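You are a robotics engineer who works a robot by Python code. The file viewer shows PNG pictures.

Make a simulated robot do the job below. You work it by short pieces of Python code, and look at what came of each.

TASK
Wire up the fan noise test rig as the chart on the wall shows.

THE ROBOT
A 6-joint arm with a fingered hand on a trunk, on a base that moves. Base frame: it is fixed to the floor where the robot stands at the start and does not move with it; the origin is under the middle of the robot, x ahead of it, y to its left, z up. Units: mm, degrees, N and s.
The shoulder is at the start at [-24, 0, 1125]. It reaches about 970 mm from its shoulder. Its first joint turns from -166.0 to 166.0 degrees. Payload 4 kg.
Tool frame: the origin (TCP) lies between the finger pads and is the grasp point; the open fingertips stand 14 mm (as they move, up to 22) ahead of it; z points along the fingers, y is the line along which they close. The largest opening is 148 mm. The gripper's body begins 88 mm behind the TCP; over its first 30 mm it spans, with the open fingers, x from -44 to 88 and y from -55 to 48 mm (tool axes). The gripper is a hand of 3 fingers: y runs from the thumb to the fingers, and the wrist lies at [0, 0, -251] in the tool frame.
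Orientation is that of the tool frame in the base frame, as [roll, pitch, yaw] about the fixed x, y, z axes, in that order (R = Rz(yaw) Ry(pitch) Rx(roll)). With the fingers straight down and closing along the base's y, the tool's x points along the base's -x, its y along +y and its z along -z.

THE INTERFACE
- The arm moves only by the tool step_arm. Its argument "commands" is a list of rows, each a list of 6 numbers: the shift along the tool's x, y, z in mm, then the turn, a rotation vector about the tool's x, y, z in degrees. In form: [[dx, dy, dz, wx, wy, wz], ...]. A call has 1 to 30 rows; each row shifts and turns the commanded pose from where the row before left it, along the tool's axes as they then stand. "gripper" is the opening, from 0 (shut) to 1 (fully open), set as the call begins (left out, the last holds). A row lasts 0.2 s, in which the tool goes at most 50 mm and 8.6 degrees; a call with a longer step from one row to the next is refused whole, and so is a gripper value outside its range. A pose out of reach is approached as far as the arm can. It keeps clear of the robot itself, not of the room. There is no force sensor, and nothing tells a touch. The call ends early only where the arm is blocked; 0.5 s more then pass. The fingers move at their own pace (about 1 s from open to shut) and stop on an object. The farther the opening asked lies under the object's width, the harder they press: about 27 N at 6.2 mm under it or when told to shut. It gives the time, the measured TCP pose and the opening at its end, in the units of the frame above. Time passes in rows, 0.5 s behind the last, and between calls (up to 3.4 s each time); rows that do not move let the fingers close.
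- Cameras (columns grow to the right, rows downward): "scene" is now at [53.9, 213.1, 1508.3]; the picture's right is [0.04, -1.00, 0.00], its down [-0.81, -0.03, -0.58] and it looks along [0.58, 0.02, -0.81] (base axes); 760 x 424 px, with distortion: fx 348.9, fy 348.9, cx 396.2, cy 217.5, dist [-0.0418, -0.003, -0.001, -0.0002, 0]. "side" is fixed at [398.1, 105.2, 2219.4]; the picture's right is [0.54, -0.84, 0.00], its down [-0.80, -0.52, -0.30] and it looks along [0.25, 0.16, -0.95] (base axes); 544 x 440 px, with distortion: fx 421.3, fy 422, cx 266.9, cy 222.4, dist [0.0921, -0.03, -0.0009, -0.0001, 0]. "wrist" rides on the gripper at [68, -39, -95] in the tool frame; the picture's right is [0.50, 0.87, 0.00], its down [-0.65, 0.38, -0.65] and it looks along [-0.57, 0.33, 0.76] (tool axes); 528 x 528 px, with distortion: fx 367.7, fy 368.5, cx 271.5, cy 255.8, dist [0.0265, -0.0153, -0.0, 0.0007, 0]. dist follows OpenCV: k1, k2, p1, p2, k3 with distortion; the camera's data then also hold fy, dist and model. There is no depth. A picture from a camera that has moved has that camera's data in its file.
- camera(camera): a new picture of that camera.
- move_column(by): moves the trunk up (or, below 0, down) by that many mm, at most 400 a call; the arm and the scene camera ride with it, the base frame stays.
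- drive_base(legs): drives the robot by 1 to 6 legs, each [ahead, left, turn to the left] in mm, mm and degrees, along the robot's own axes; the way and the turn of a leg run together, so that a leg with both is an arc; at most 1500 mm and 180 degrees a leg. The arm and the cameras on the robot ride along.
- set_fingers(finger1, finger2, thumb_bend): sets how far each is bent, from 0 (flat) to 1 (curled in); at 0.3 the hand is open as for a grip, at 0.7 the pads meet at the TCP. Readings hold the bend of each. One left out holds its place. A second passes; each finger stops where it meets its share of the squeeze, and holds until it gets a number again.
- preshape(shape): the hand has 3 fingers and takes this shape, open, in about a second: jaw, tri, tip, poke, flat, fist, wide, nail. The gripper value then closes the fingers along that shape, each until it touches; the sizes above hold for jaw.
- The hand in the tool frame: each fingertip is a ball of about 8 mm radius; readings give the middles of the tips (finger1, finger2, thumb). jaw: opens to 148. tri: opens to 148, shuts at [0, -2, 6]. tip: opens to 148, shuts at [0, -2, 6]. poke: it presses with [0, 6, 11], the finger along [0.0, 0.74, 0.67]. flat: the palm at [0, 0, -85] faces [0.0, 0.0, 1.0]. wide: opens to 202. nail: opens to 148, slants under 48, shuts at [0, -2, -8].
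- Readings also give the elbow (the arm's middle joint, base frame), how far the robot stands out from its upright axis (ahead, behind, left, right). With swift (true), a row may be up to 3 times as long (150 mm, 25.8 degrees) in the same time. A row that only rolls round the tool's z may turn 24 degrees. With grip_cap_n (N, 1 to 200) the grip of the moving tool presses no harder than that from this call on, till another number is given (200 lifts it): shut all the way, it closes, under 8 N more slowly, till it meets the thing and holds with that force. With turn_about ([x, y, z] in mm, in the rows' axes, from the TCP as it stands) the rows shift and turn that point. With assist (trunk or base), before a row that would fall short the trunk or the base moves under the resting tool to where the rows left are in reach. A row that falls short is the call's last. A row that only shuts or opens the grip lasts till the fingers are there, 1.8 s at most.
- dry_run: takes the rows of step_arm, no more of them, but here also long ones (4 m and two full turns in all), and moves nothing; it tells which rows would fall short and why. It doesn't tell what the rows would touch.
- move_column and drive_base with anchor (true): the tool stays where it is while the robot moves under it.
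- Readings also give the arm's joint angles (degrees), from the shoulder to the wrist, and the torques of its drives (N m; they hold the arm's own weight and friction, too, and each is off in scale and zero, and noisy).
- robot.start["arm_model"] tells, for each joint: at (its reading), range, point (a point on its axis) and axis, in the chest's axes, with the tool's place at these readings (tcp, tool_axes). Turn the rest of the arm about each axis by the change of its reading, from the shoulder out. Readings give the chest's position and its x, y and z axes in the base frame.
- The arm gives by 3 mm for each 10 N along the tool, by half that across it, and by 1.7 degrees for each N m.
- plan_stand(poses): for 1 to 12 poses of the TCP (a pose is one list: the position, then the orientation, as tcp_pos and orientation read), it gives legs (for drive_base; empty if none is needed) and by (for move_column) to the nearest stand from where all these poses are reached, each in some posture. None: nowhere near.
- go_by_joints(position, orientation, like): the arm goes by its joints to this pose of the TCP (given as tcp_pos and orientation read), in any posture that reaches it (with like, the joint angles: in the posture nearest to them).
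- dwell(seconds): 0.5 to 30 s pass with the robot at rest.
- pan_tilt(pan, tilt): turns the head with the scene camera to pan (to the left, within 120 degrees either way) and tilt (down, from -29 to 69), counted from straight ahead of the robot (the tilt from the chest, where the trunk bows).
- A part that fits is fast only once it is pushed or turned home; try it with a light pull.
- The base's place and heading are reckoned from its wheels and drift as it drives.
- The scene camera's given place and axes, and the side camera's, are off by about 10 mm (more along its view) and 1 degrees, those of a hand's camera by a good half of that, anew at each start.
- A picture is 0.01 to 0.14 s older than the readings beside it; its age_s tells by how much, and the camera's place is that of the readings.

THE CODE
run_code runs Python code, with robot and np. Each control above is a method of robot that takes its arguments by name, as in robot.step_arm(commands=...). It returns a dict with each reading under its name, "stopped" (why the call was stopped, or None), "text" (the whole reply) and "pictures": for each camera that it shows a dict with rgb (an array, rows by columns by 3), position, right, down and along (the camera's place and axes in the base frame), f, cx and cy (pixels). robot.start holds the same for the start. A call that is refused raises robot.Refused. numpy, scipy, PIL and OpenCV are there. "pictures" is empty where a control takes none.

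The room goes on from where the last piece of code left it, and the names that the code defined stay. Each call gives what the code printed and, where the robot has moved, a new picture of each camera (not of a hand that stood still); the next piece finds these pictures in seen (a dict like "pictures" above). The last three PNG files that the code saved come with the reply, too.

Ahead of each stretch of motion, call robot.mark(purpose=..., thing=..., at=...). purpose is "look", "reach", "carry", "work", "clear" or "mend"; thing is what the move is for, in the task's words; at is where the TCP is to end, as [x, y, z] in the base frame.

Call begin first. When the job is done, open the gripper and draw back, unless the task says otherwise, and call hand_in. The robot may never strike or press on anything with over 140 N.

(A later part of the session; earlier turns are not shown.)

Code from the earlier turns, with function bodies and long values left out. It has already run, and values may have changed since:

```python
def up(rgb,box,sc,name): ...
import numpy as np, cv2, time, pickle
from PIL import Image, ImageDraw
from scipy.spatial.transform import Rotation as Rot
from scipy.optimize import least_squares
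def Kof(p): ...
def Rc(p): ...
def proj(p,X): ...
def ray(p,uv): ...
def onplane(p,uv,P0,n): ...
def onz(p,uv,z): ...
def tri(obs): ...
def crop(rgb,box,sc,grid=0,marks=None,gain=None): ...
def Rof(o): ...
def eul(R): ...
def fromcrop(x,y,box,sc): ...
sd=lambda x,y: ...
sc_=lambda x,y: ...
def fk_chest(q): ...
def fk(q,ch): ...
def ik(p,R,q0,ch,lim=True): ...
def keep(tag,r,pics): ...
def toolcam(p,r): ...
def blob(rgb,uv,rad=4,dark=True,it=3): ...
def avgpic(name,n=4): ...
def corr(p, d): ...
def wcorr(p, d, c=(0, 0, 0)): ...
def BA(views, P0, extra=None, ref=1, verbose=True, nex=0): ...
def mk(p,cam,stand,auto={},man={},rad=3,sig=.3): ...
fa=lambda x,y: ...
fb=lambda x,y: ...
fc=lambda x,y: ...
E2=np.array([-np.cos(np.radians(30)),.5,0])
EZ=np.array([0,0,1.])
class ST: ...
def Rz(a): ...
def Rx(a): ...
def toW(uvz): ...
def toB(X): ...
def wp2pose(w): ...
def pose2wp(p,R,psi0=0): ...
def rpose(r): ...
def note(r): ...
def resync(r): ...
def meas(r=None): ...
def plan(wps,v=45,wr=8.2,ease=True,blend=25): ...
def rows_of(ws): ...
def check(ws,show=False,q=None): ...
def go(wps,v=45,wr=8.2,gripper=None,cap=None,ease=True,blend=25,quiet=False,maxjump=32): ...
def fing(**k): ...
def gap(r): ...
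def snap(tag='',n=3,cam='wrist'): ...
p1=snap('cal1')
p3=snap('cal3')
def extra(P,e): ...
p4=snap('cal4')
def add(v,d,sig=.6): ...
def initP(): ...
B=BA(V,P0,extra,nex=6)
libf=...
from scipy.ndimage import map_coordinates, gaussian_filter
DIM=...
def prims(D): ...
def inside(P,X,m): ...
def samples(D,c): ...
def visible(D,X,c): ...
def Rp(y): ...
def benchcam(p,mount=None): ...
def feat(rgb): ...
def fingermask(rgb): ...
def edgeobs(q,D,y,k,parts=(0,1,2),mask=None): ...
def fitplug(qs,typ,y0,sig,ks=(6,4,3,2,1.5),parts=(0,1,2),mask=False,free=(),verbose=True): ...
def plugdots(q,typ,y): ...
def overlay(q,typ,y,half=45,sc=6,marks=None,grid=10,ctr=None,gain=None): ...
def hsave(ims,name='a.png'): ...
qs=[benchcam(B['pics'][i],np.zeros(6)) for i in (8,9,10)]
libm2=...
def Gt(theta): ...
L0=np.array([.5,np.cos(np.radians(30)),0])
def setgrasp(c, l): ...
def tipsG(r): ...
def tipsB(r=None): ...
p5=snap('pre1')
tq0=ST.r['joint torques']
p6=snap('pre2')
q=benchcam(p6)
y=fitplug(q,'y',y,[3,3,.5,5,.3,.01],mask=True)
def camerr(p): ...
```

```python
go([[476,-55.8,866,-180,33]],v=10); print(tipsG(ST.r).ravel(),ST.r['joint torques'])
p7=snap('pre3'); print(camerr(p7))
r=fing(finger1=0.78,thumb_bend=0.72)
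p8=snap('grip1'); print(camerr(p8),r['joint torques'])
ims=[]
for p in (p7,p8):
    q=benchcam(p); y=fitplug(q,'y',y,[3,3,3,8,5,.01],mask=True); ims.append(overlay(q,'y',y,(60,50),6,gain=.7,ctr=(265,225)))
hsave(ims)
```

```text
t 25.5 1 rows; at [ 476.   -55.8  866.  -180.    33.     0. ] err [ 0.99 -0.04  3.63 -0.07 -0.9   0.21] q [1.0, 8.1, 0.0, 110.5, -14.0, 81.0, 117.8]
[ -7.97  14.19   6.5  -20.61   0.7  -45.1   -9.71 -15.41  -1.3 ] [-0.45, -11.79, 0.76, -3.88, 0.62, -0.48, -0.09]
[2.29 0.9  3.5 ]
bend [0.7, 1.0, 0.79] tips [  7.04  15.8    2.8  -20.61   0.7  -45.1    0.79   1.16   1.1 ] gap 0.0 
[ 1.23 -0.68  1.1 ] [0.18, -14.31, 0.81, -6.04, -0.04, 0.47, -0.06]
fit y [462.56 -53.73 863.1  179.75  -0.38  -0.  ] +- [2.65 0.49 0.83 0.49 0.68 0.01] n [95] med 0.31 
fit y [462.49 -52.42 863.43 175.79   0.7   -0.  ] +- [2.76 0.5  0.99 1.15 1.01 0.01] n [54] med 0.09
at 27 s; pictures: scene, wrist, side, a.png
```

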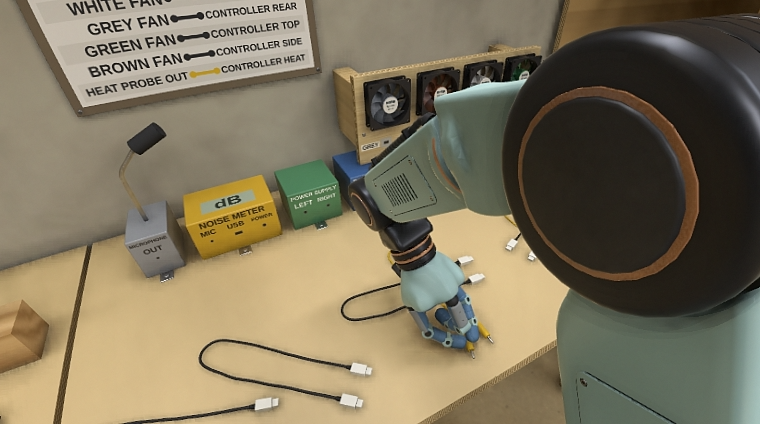

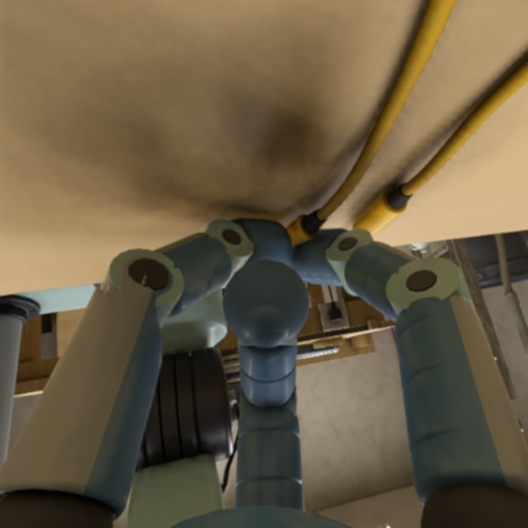

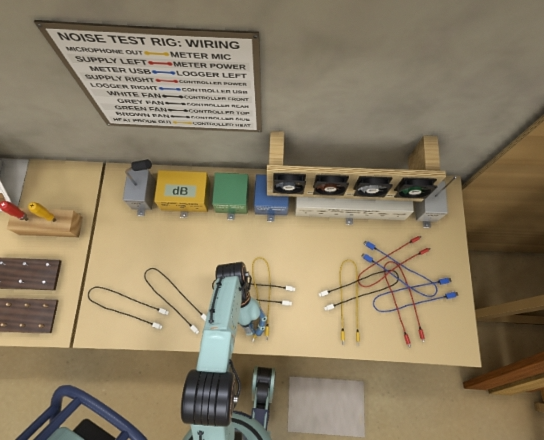

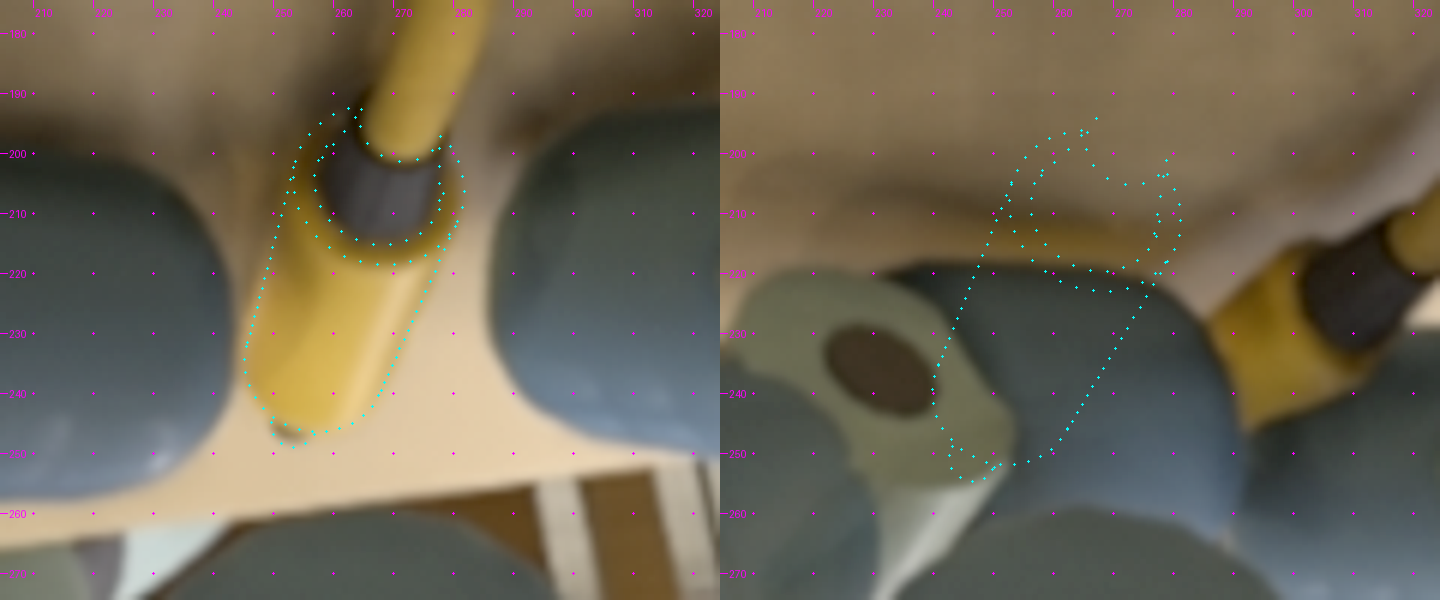

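```python
robot.mark(purpose="mend",thing="yellow cable's first plug",at=toW([468,-60,886]).tolist())
go([[468,-60,886,-186,28]],v=15,cap=8); print(tipsG(ST.r).ravel(),ST.r['bend'])
fing(finger1=0.66,thumb_bend=0.61)
r=robot.dwell(seconds=0.5); note(r); print(tipsG(r).ravel(),r['bend'])
p9=snap('re1'); q=benchcam(p9)
hsave([crop(p9['rgb'],(190,130,370,270),6,grid=10)])
```

```text
t 27.7 3 rows; at [ 468.  -60.  886. -186.   28.    0.] err [-0.28  0.44  1.08  0.11 -0.66  0.05] q [3.5, 3.0, 0.0, 112.9, -11.6, 79.4, 120.5]
[  3.66   6.55   0.8  -20.61   0.7  -45.1   -3.    -4.39   3.4 ] [0.73, 1.0, 0.72]
bend [0.66, 1.0, 0.36] tips [ -7.15  13.02   5.7  -20.61   0.7  -45.1   -9.36 -16.42   6.  ] gap 13.5 
[ -7.15  13.02   5.7  -20.61   0.7  -45.1  -13.22 -22.5    6.  ] [0.66, 1.0, 0.37]
at 29 s; pictures: scene, wrist, side, a.png
```

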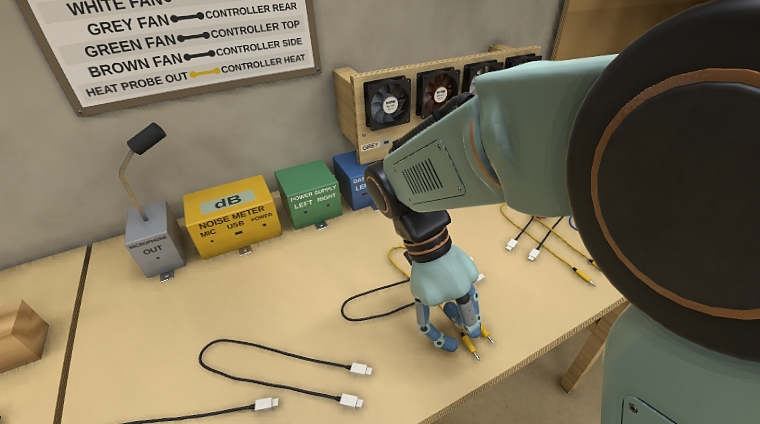

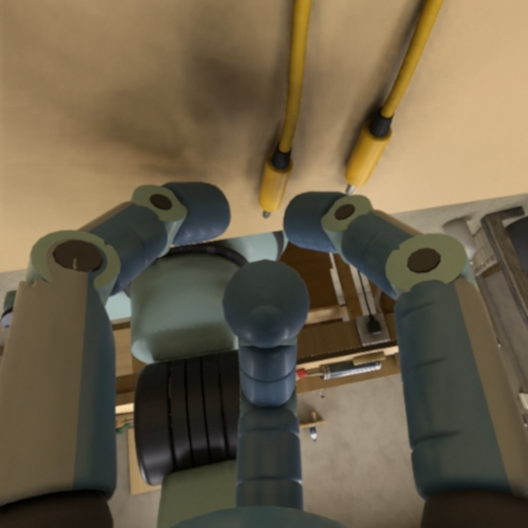

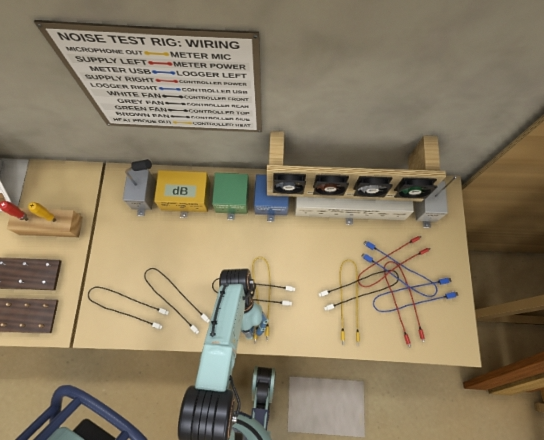

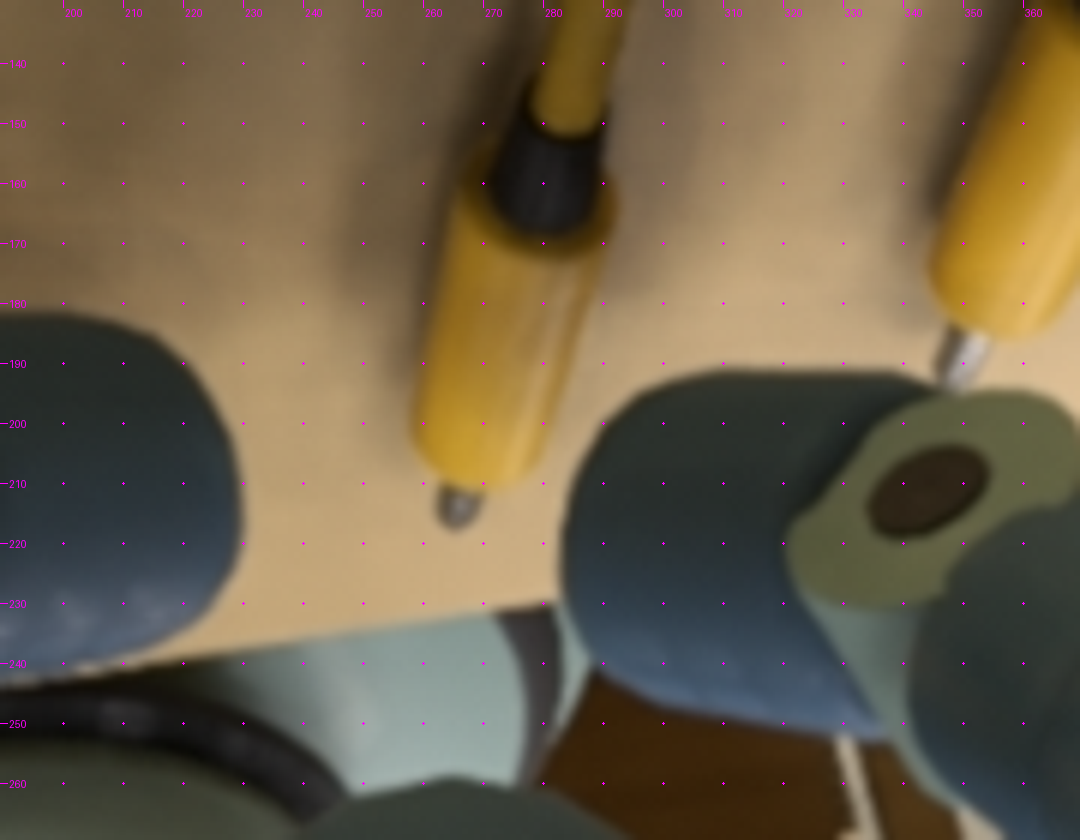

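```python
q=benchcam(p9); X=onz(q,[(267,203),(279,162)],862); print(X)
y=fitplug(q,'y',[*X[0],np.degrees(np.arctan2(*(X[0]-X[1])[1::-1]))%360,0,0],[3,3,.5,5,.3,.01],mask=True)
fing(finger1=0.652,thumb_bend=0.655)
setgrasp([-7.5,0,6],[0,1,0]); print(ST.w)
def graspwp(y,back,z,th,psi0=None):
    a=np.radians(y[3]); psi=y[3]; psi0=ST.w[3] if psi0 is None else psi0; psi+=360*round((psi0-psi)/360)
    return np.array([y[0]-back*np.cos(a),y[1]-back*np.sin(a),z,psi,th,0])
g=graspwp(y,17.5,874,28); print(g)
robot.mark(purpose="reach",thing="yellow cable's first plug",at=toW(g[:3]).tolist())
go([g],v=15); print(tipsG(ST.r).ravel(),ST.r['bend'])
p10=snap('re2'); q=benchcam(p10); y=fitplug(q,'y',y,[3,3,.5,5,.3,.01],mask=True); print(camerr(p10),tipsB())
hsave([overlay(q,'y',y,(100,55),6,marks=proj(q,tipsB()),gain=.7)])
```

```text
[[445.03 -64.36 862.  ]
 [473.91 -67.93 862.  ]]
fit y [448.02 -65.09 863.09 174.23  -0.03   0.  ] +- [1.58 0.26 0.93 0.4  0.29 0.01] n [106] med 0.31 
bend [0.65, 1.0, 0.66] tips [ -9.    15.82   6.3  -20.61   0.7  -45.1   -6.58 -11.79   1.3 ] gap 12.2 
[ 465.02  -60.23  883.62 -177.75   28.44   10.04]
[ 465.43  -66.85  874.   -185.77   28.      0.  ]
t 32.0 4 rows; at [ 465.43  -66.85  874.   -185.77   28.      0.  ] err [ 0.75  0.48  0.4   0.05 -0.3  -0.12] q [12.6, 4.8, 0.0, 111.4, -1.1, 79.1, 112.1]
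[ -9.    15.82   6.3  -20.61   0.7  -45.1   -4.24  -8.75  -3.2 ] [0.65, 1.0, 0.66]
fit y [450.05 -64.78 863.09 173.99  -0.06  -0.  ] +- [0.84 0.19 0.44 0.42 0.29 0.01] n [93] med 0.18 
[0.9  0.94 0.8 ] [[465.02 -82.71 873.03]
 [500.75 -71.12 912.96]
 [467.75 -58.29 883.65]]
at 32 s; pictures: scene, wrist, side, a.png
```

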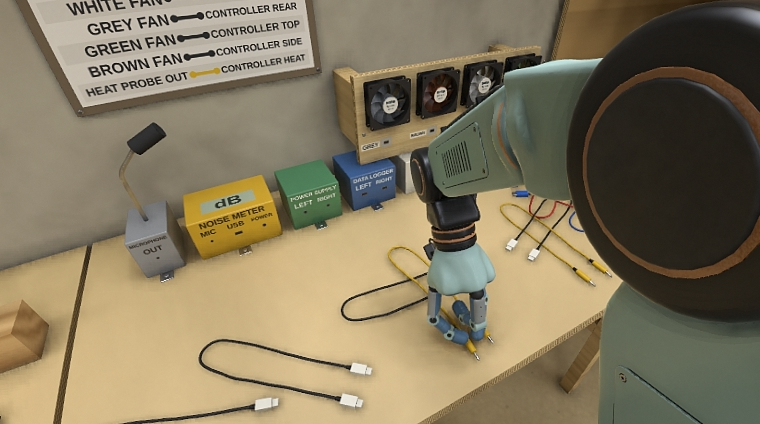

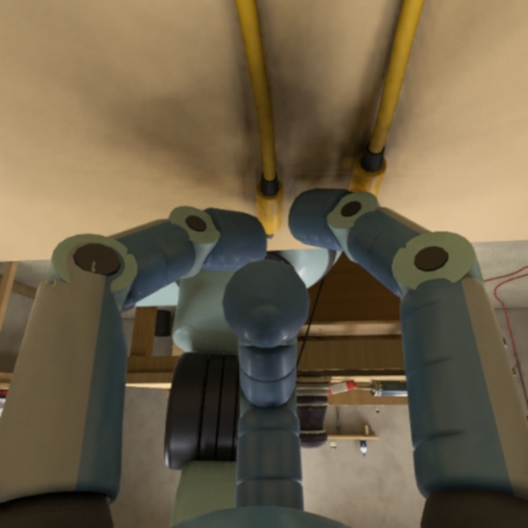

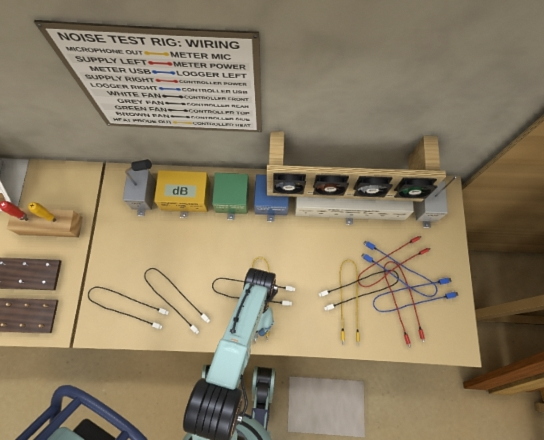

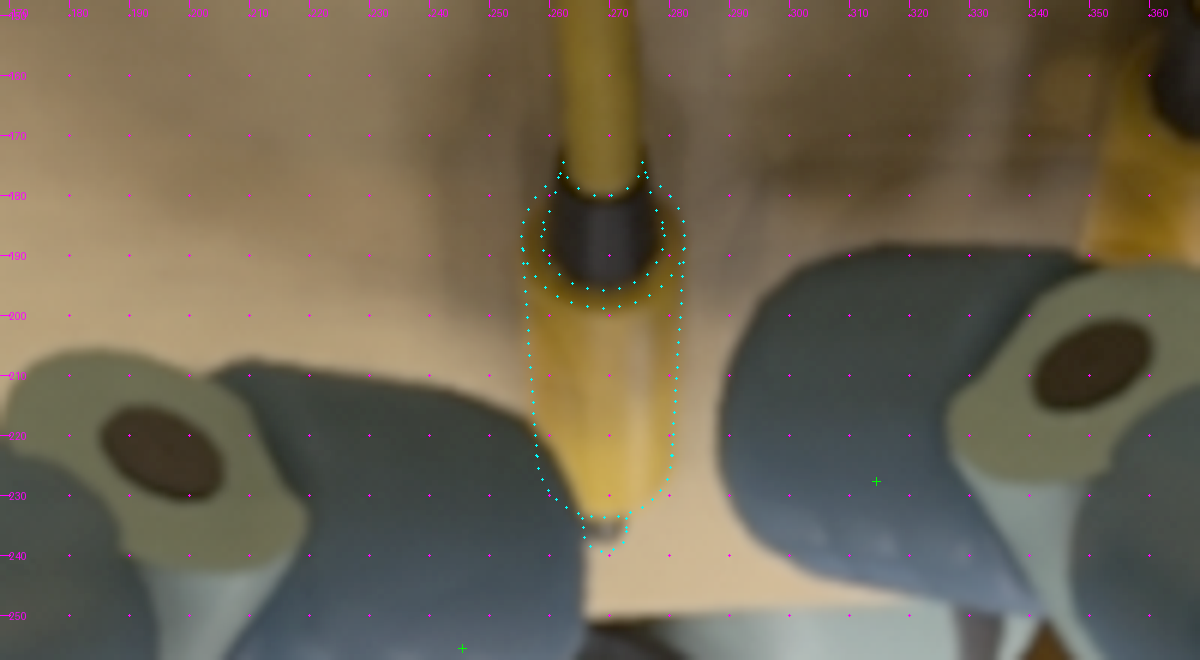

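```python
fing(thumb_bend=0.645)
r=robot.dwell(seconds=0.7); note(r); print(tipsG(r).ravel(),r['bend'])
```

```text
bend [0.65, 1.0, 0.65] tips [ -9.    15.82   6.3  -20.61   0.7  -45.1   -5.31  -9.4   -2.9 ] gap 11.1 
[ -9.    15.82   6.3  -20.61   0.7  -45.1   -5.31  -9.4   -2.9 ] [0.65, 1.0, 0.65]
at 34 s; pictures: scene, wrist, side
```

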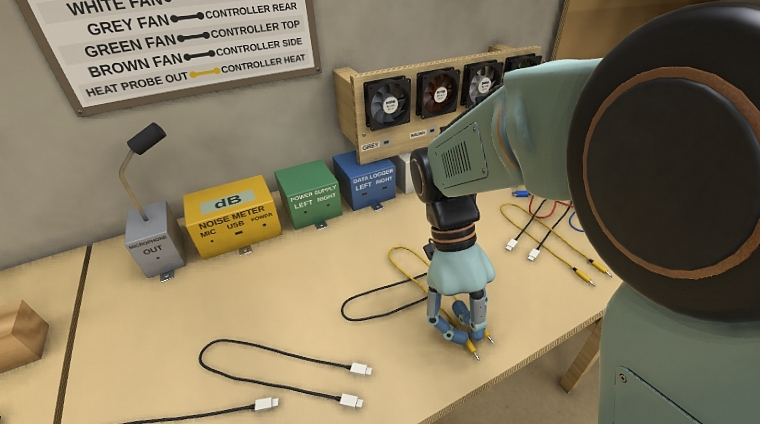

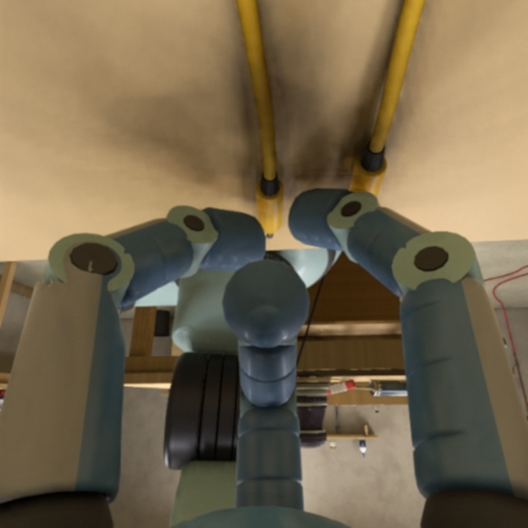

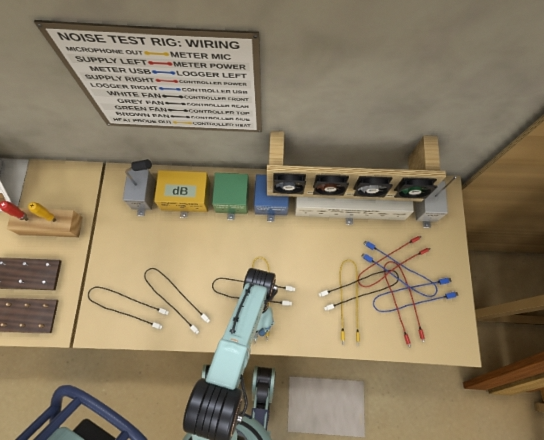

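```python
robot.mark(purpose="mend",thing="yellow cable's first plug",at=toW(g[:3]+[0,0,28]).tolist())
go([g+[0,0,28,0,0,0]],v=30,quiet=True)
r=robot.preshape(shape='jaw'); note(r)
r=robot.step_arm(commands=[[0]*6],gripper=(2*16.2-16)/148); note(r); print(tipsG(r).ravel(),r['bend'],r['width'])
fing(finger2=1.0)
robot.mark(purpose="reach",thing="yellow cable's first plug",at=toW(g[:3]).tolist())
g=graspwp(y,17,873,28)
go([g],v=15); print(tipsG(ST.r).ravel(),ST.r['bend'])
p10=snap('re3'); q=benchcam(p10); y=fitplug(q,'y',y,[3,3,.5,5,.3,.01],mask=True); print(camerr(p10),tipsB())
hsave([overlay(q,'y',y,(100,55),6,marks=proj(q,tipsB()),gain=.7)])
```

```text
[ -8.54  14.4    5.4   15.53  -0.3    5.1   -7.43 -14.07   6.1 ] [0.66, 0.66, 0.65] 17.6
bend [0.66, 0.77, 0.65] tips [ -8.54  14.4    5.4   -4.04   0.6   -4.4   -7.43 -14.07   6.1 ] gap 12.5 
t 41.3 4 rows; at [ 466.95  -66.57  873.   -186.01   28.      0.  ] err [-0.58  0.73 -1.11 -0.02 -0.12 -0.02] q [12.7, 5.1, 0.0, 111.4, -1.0, 79.0, 112.4]
[ -8.54  14.4    5.4  -20.09   0.4  -22.7   -7.43 -14.07   6.1 ] [0.66, 0.89, 0.66]
fit y [450.19 -65.1  863.09 173.99  -0.05  -0.  ] +- [0.83 0.44 0.45 0.93 0.3  0.01] n [70] med 0.18 
[-1.32  0.06 -0.4 ] [[466.64 -81.01 873.04]
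 [491.37 -69.54 892.43]
 [468.32 -52.56 872.94]]
at 41 s; pictures: scene, wrist, side, a.png
```

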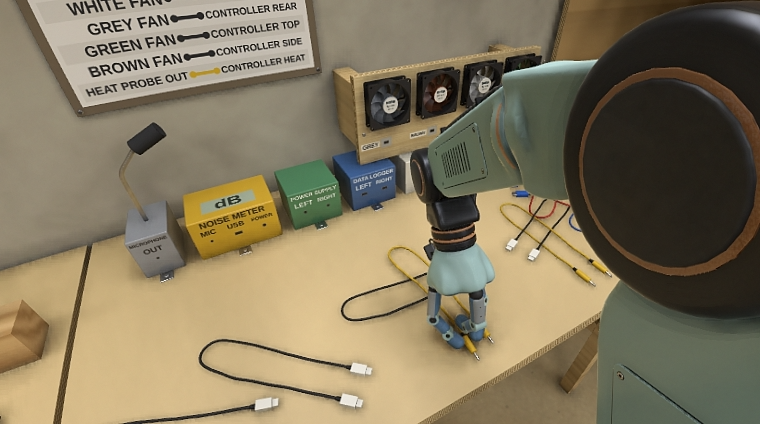

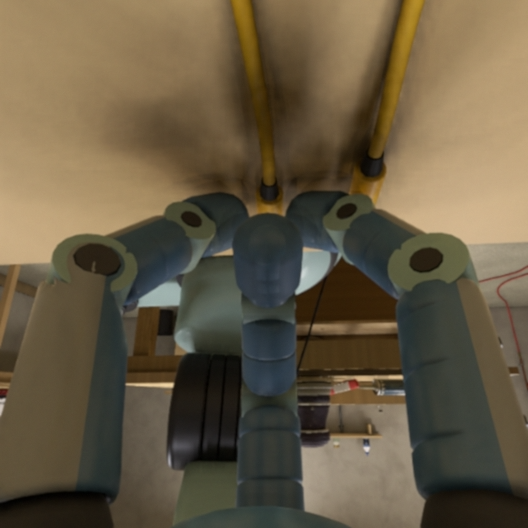

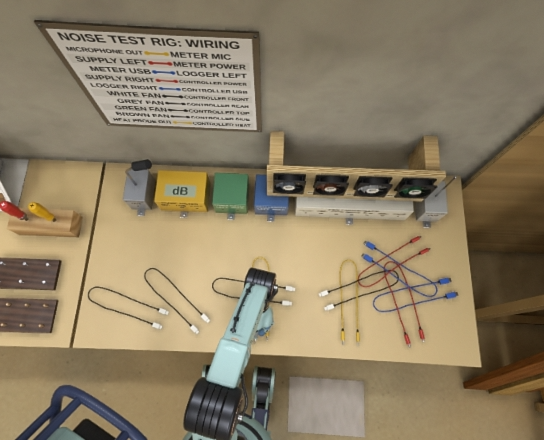

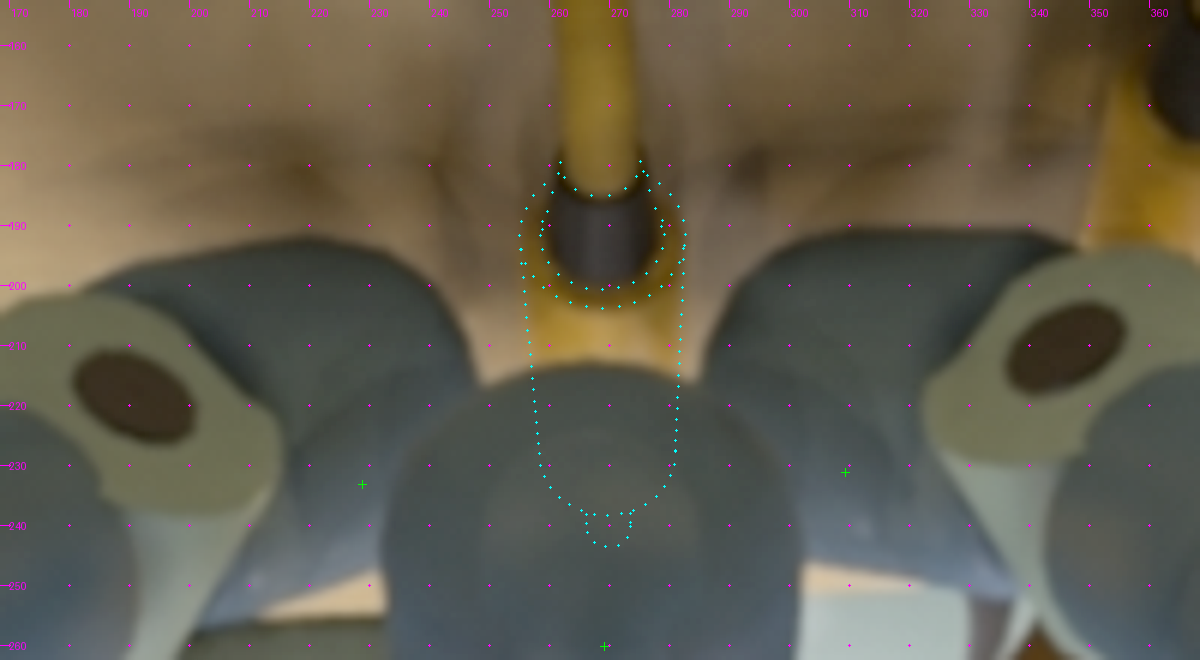

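```python
p10=snap('re4'); q=benchcam(p10); y=fitplug(q,'y',y,[3,3,.5,5,.3,.01],mask=True); print(camerr(p10))
hsave([overlay(q,'y',y,(100,55),6,marks=proj(q,tipsB()),gain=.7)])
```

```text
fit y [450.24 -65.09 863.1  173.97  -0.04  -0.  ] +- [0.84 0.43 0.45 0.9  0.3  0.01] n [70] med 0.19 
[-1.32  0.06 -0.4 ]
at 41 s; pictures: a.png
```

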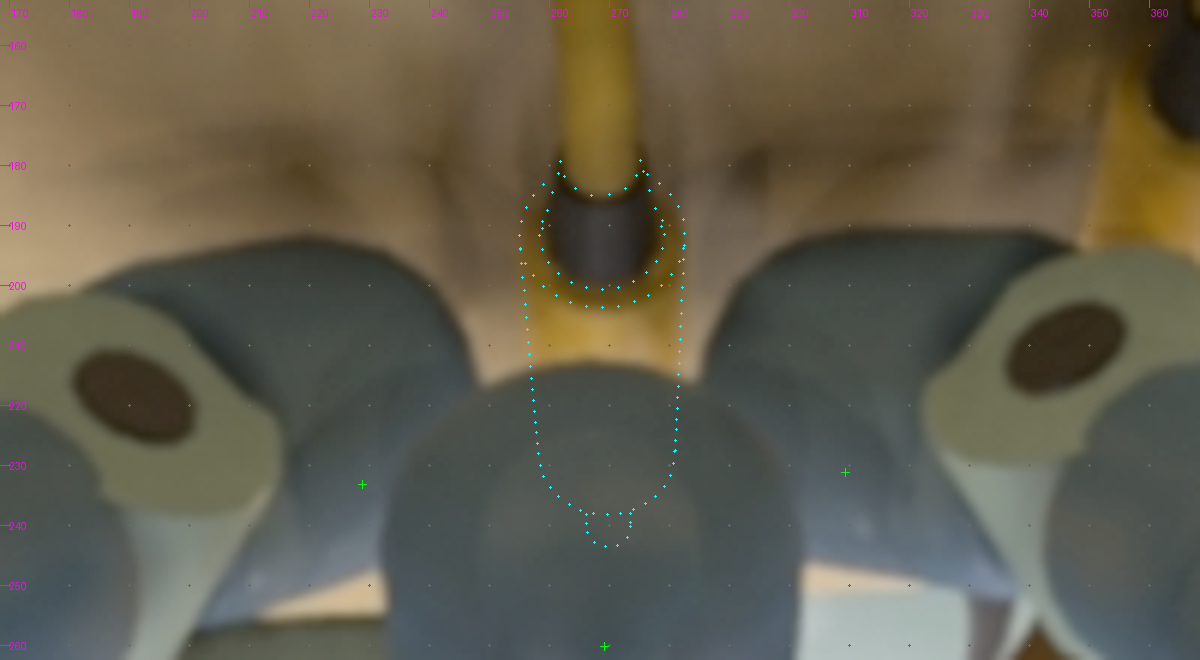

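```python
def rel(df=0,dl=0,du=0,w=None):
    w=(ST.w if w is None else w).copy(); w[:3]+=Rz(w[3])@np.array([df,dl,du]); return w
g=rel(0,1.6,0); g[2]=868.3
go([g],v=3); print(tipsG(ST.r).ravel(),ST.r['bend'],ST.r['joint torques'])
if ST.r['bend'][1]<.98: fing(finger2=1.0)
p11=snap('re5'); print(camerr(p11))
fing(finger1=0.715)
p12=snap('grip2'); print(camerr(p12))
ims=[]
for p in (p11,p12):
    q=benchcam(p); y=fitplug(q,'y',y,[3,3,3,8,5,.01],mask=True); ims.append(overlay(q,'y',y,(60,50),6,gain=.7,ctr=(265,225)))
hsave(ims)
```

```text
t 42.6 4 rows; at [ 466.79  -68.16  868.3  -186.01   28.      0.  ] err [-0.1   0.51  1.79 -0.02 -0.12 -0.02] q [12.9, 5.5, 0.0, 111.5, -1.0, 78.4, 112.2]
[ -8.54  14.4    5.4  -22.27  -0.77 -32.5   -7.43 -14.07   6.1 ] [0.66, 0.93, 0.35] [0.46, -13.67, 0.75, -5.76, 0.11, 0.17, -0.05]
bend [0.66, 0.98, 0.35] tips [ -8.54  14.4    5.4  -21.4   -0.46 -41.2   -7.43 -14.07   6.1 ] gap 12.5 
[ 0.3  -0.61  1.7 ]
bend [0.67, 1.0, 0.35] tips [ -5.99  10.62   6.1  -20.82  -0.45 -45.3   -7.43 -14.07   6.1 ] gap 8.7 
[ 0.3  -0.61  1.5 ]
fit y [450.38 -65.45 863.6  174.14  -0.15  -0.  ] +- [1.93 0.28 0.8  0.4  0.8  0.01] n [86] med 0.16 
fit y [451.33 -65.6  863.7  174.2   -0.67  -0.  ] +- [2.1  0.29 0.87 0.36 0.7  0.01] n [94] med 0.19
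at 45 s; pictures: scene, wrist, side, a.png
```

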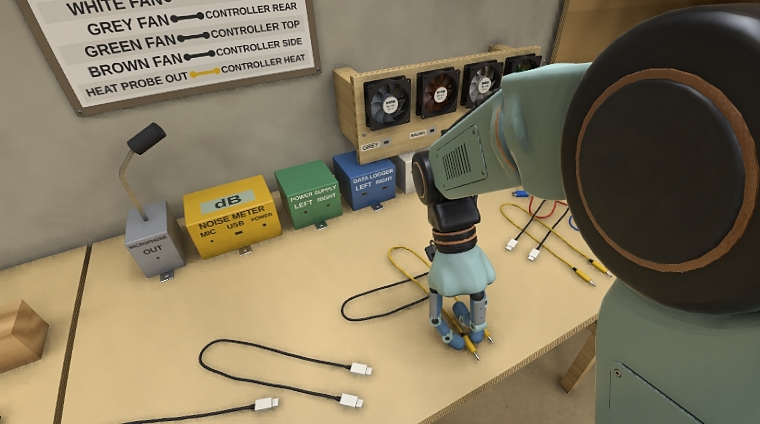

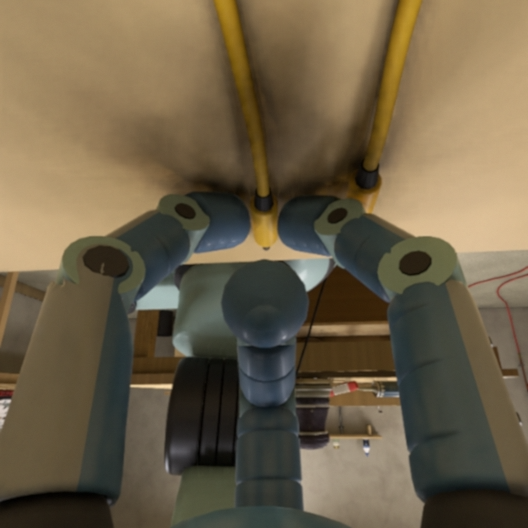

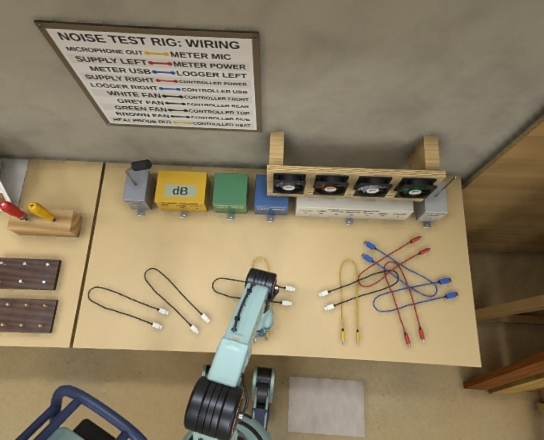

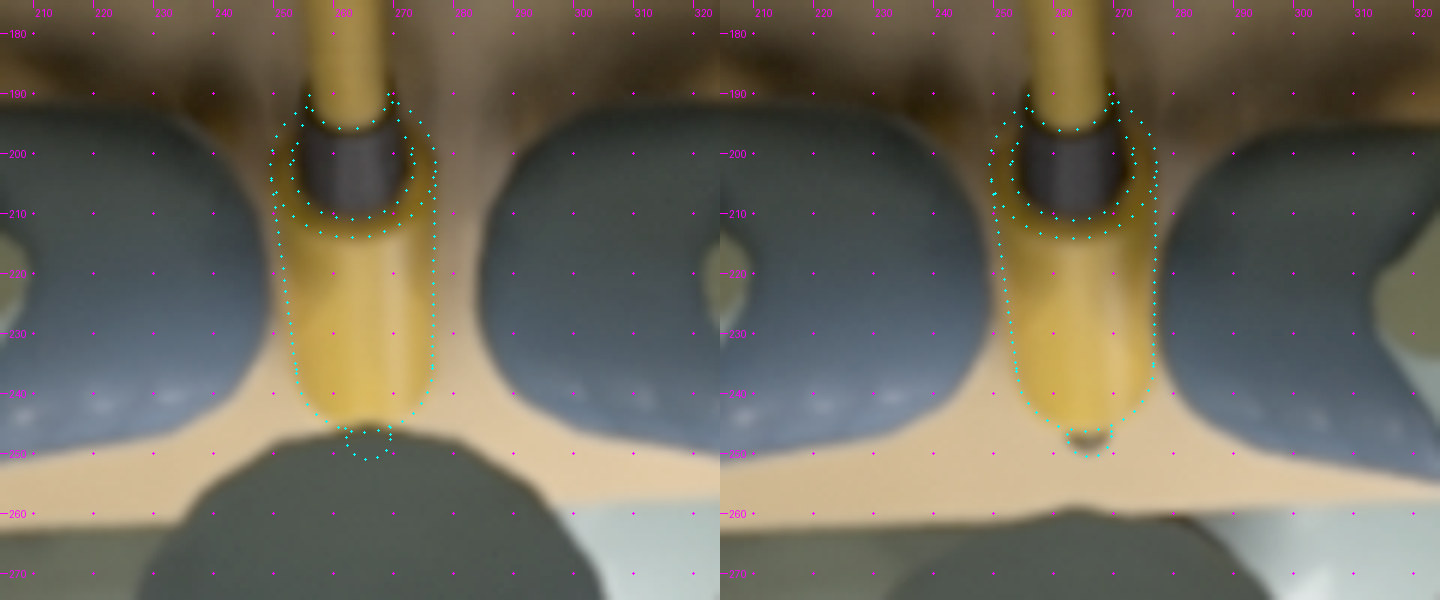

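```python
r=robot.dwell(seconds=1.5); note(r); print(tipsG(r).ravel(),r['bend'],r['width'])
p13=snap('grip3'); print(camerr(p13))
q=benchcam(p13); y=fitplug(q,'y',y,[3,3,3,8,5,.01],mask=True); hsave([overlay(q,'y',y,(80,50),6,gain=.7,ctr=(265,225))])
```

```text
[ -5.99  10.62   6.1  -20.82  -0.45 -45.3   -7.43 -14.07   6.1 ] [0.67, 1.0, 0.35] 10.4
[ 0.3  -0.61  1.5 ]
fit y [452.04 -65.66 863.98 174.2   -0.86  -0.  ] +- [1.97 0.28 0.82 0.35 0.66 0.01] n [96] med 0.18
at 46 s; pictures: scene, wrist, side, a.png
```

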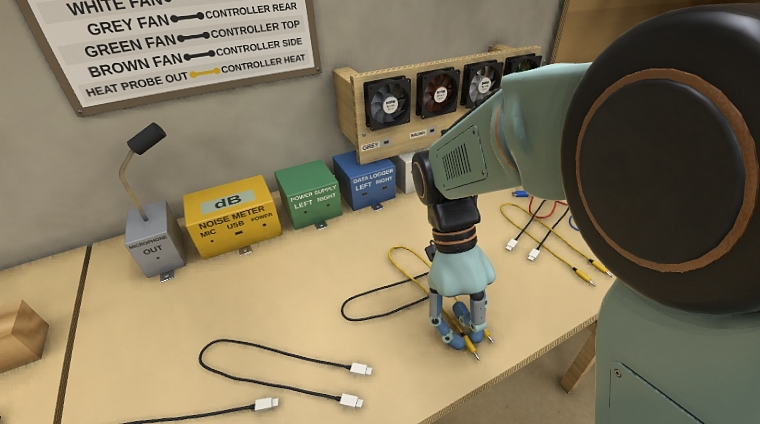

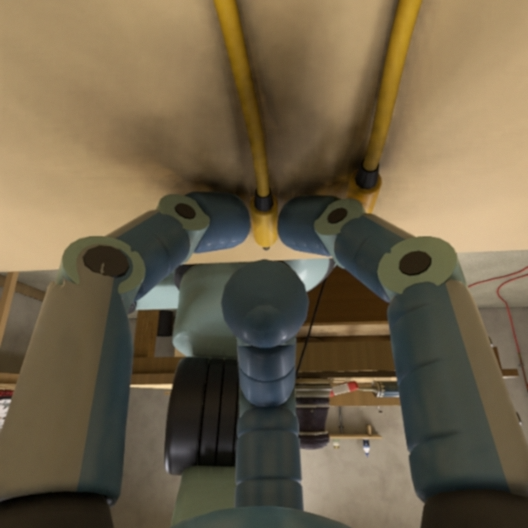

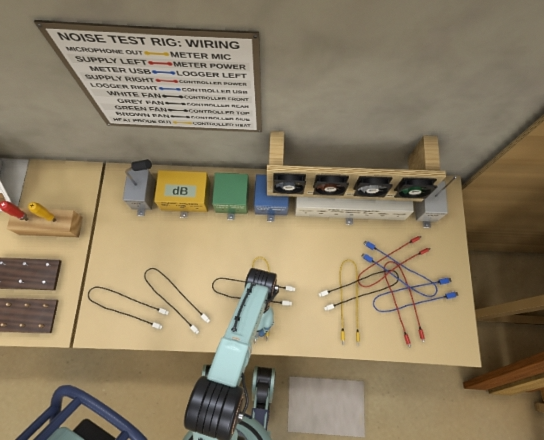

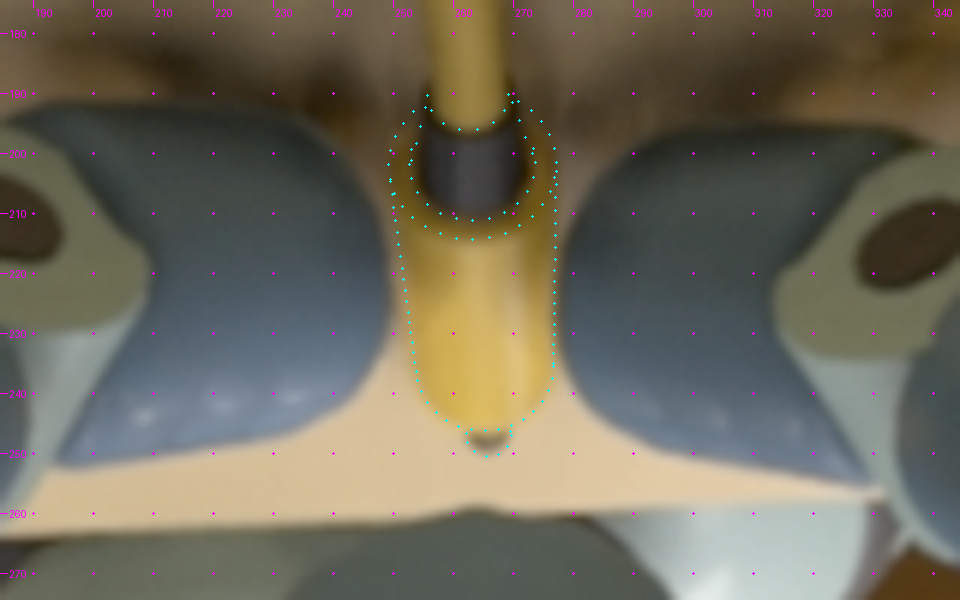

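```python
robot.mark(purpose="carry",thing="yellow cable's first plug",at=toW(rel(0,0,10)[:3]).tolist())
go([rel(0,0,10)],v=5); print(tipsG(ST.r).ravel(),ST.r['bend'])
p14=snap('lift'); print(camerr(p14))
hsave([crop(p14['rgb'],(185,160,345,275),6,grid=10,gain=.7)])
```

```text
t 47.5 4 rows; at [ 466.79  -68.16  878.3  -186.01   28.      0.  ] err [ 0.34 -0.92  0.89 -0.12 -0.12 -0.02] q [13.0, 4.6, 0.0, 110.9, -1.0, 79.8, 112.1]
[ -5.99  10.62   6.1  -20.82  -0.45 -45.3   -7.43 -14.07   6.1 ] [0.67, 1.0, 0.35]
[1.1  0.54 0.9 ]
at 47 s; pictures: scene, wrist, side, a.png
```

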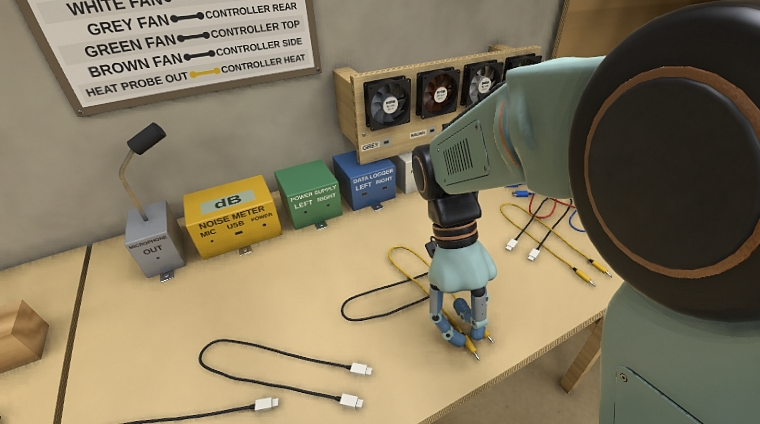

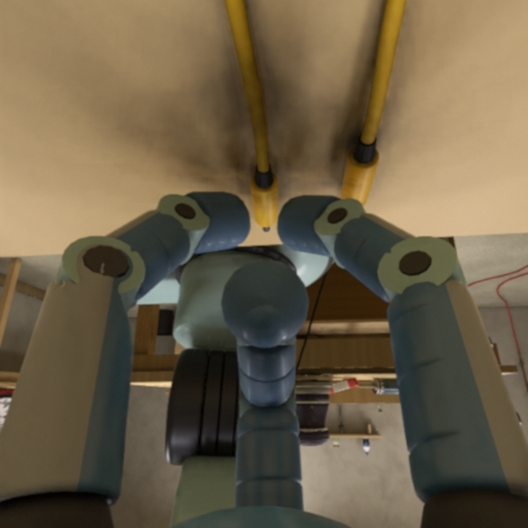

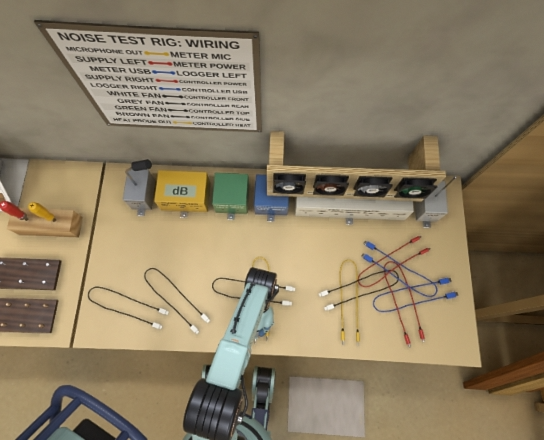

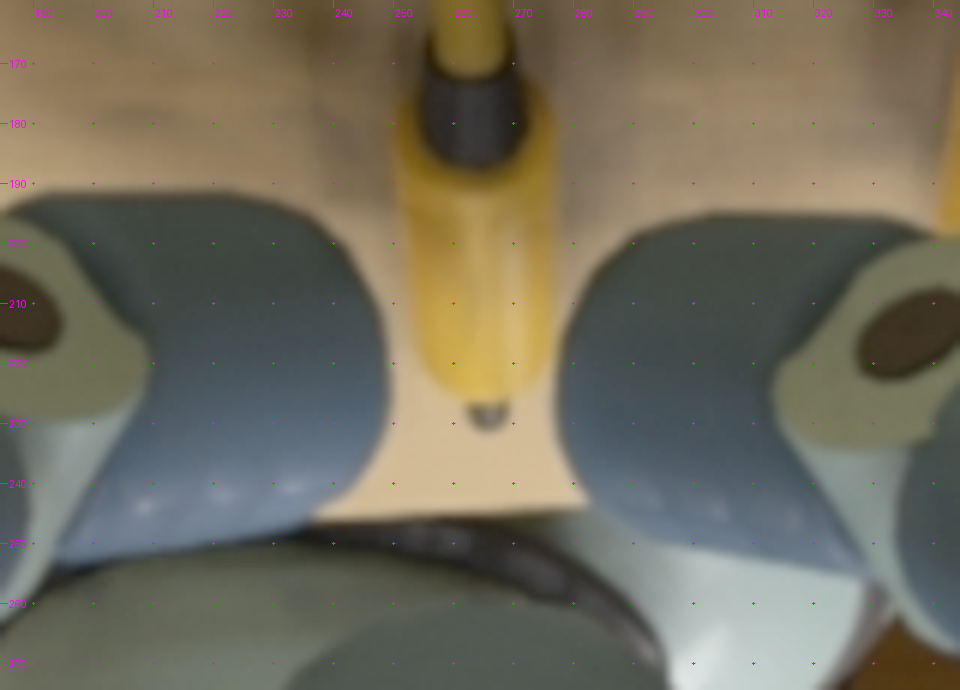

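```python
robot.mark(purpose="mend",thing="yellow cable's first plug",at=toW(rel(0,0,-8)[:3]).tolist())
q=benchcam(p14); y=fitplug(q,'y',y+[0,0,0,0,0,0],[3,3,1,5,.3,.01],mask=True)
setgrasp([-6.7,-1.7,6.1],[1.8,24.7,0]); print(ST.w)
g=ST.w.copy(); g[2]=870.2; g[3:]=[-186,28,0]
go([g],v=5,cap=14); print(tipsG(ST.r).ravel(),ST.r['bend'],ST.r['joint torques'])
p11=snap('re6'); print(camerr(p11))
fing(finger1=0.72)
p12=snap('grip4'); print(camerr(p12),ST.r['joint torques'])
ims=[]
for p in (p11,p12):
    q=benchcam(p); y=fitplug(q,'y',y,[3,3,3,8,5,.01],mask=True); ims.append(overlay(q,'y',y,(60,50),6,gain=.7,ctr=(265,225)))
hsave(ims)
```

```text
fit y [452.62 -64.76 864.65 174.32  -0.85  -0.  ] +- [1.37 0.24 0.78 0.39 0.28 0.01] n [102] med 0.22 
[ 466.21  -66.39  878.59 -189.7    27.94    1.96]
t 48.5 4 rows; at [ 466.21  -66.39  870.2  -186.     28.      0.  ] err [ 0.83  0.39 -1.57 -0.02  0.12 -0.01] q [12.8, 5.5, 0.0, 111.5, -1.2, 78.6, 108.0]
[ -5.99  10.62   6.1  -20.82  -0.45 -45.3   -7.43 -14.07   6.1 ] [0.67, 1.0, 0.35] [0.48, -13.99, 0.92, -5.77, 0.19, 0.23, -0.09]
[0.87 0.29 0.76]
bend [0.73, 1.0, 0.35] tips [  0.17   1.29   1.6  -20.82  -0.45 -45.3   -9.   -14.78   6.  ] gap 3.0 
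[ 0.58  1.16 -0.24] [0.52, -13.6, 1.07, -5.97, 0.16, 0.24, -0.06]
fit y [452.67 -65.47 864.74 174.65  -0.98  -0.  ] +- [1.84 0.2  0.77 0.36 0.63 0.01] n [93] med 0.21 
fit y [457.79 -66.15 864.78 177.49  -4.62  -0.  ] +- [3.98 0.64 2.01 0.99 2.54 0.01] n [48] med 0.18
at 50 s; pictures: scene, wrist, side, a.png
```

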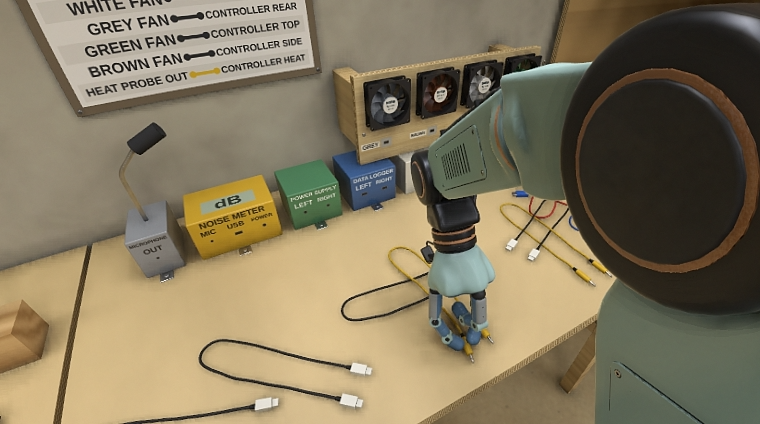

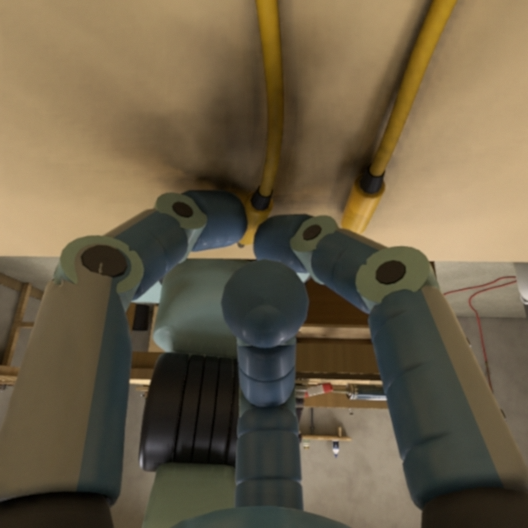

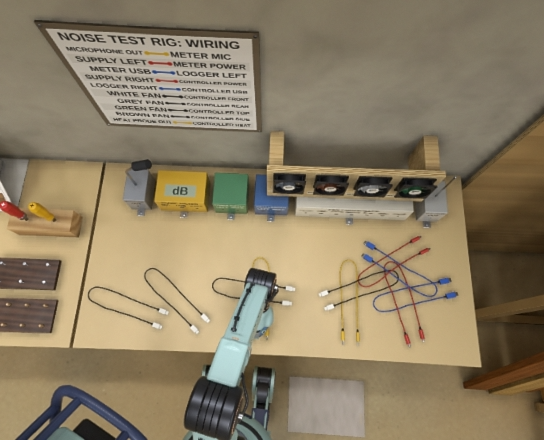

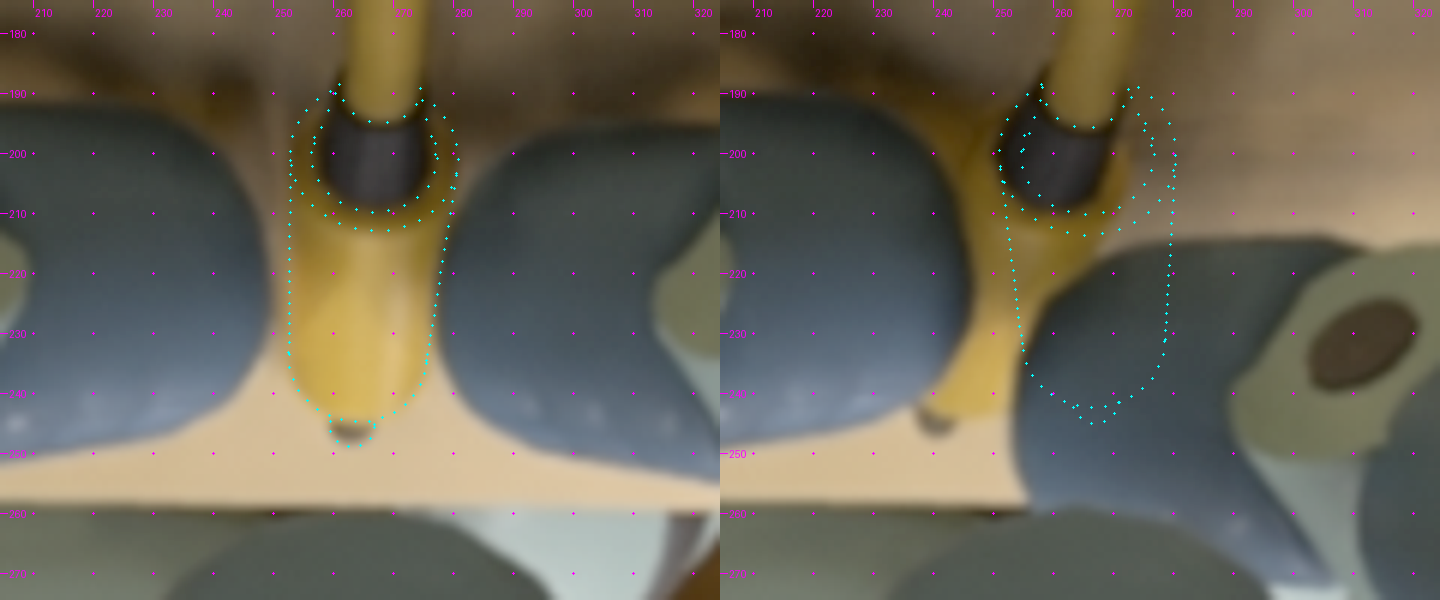

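```python
robot.mark(purpose="mend",thing="yellow cable's first plug",at=toW(rel(0,0,14)[:3]).tolist())
go([rel(0,0,14)],v=8,cap=200,quiet=True)
r=robot.step_arm(commands=[[0]*6],gripper=(2*14-16)/148); note(r); print(tipsG(r).ravel(),r['bend'],r['width'])
fing(finger1=0.645,finger2=1.0)
r=robot.dwell(seconds=0.5); note(r); print(tipsG(r).ravel(),r['bend'])
p=snap('re7'); q=benchcam(p)
hsave([crop(p['rgb'],(185,140,345,275),6,grid=10,gain=.7)])
```

```text
[ -5.32  10.58   4.8   11.7    0.87   5.2   -6.65 -11.52   5.  ] [0.68, 0.68, 0.67] 11.5
bend [0.64, 0.9, 0.67] tips [ -9.35  16.6    6.1  -21.35  -0.38 -24.7   -6.91 -12.17   5.5 ] gap 12.9 
[ -9.35  16.6    6.1  -22.21   0.12 -35.4   -6.91 -12.17   5.5 ] [0.64, 0.95, 0.68]
at 56 s; pictures: scene, wrist, side, a.png
```

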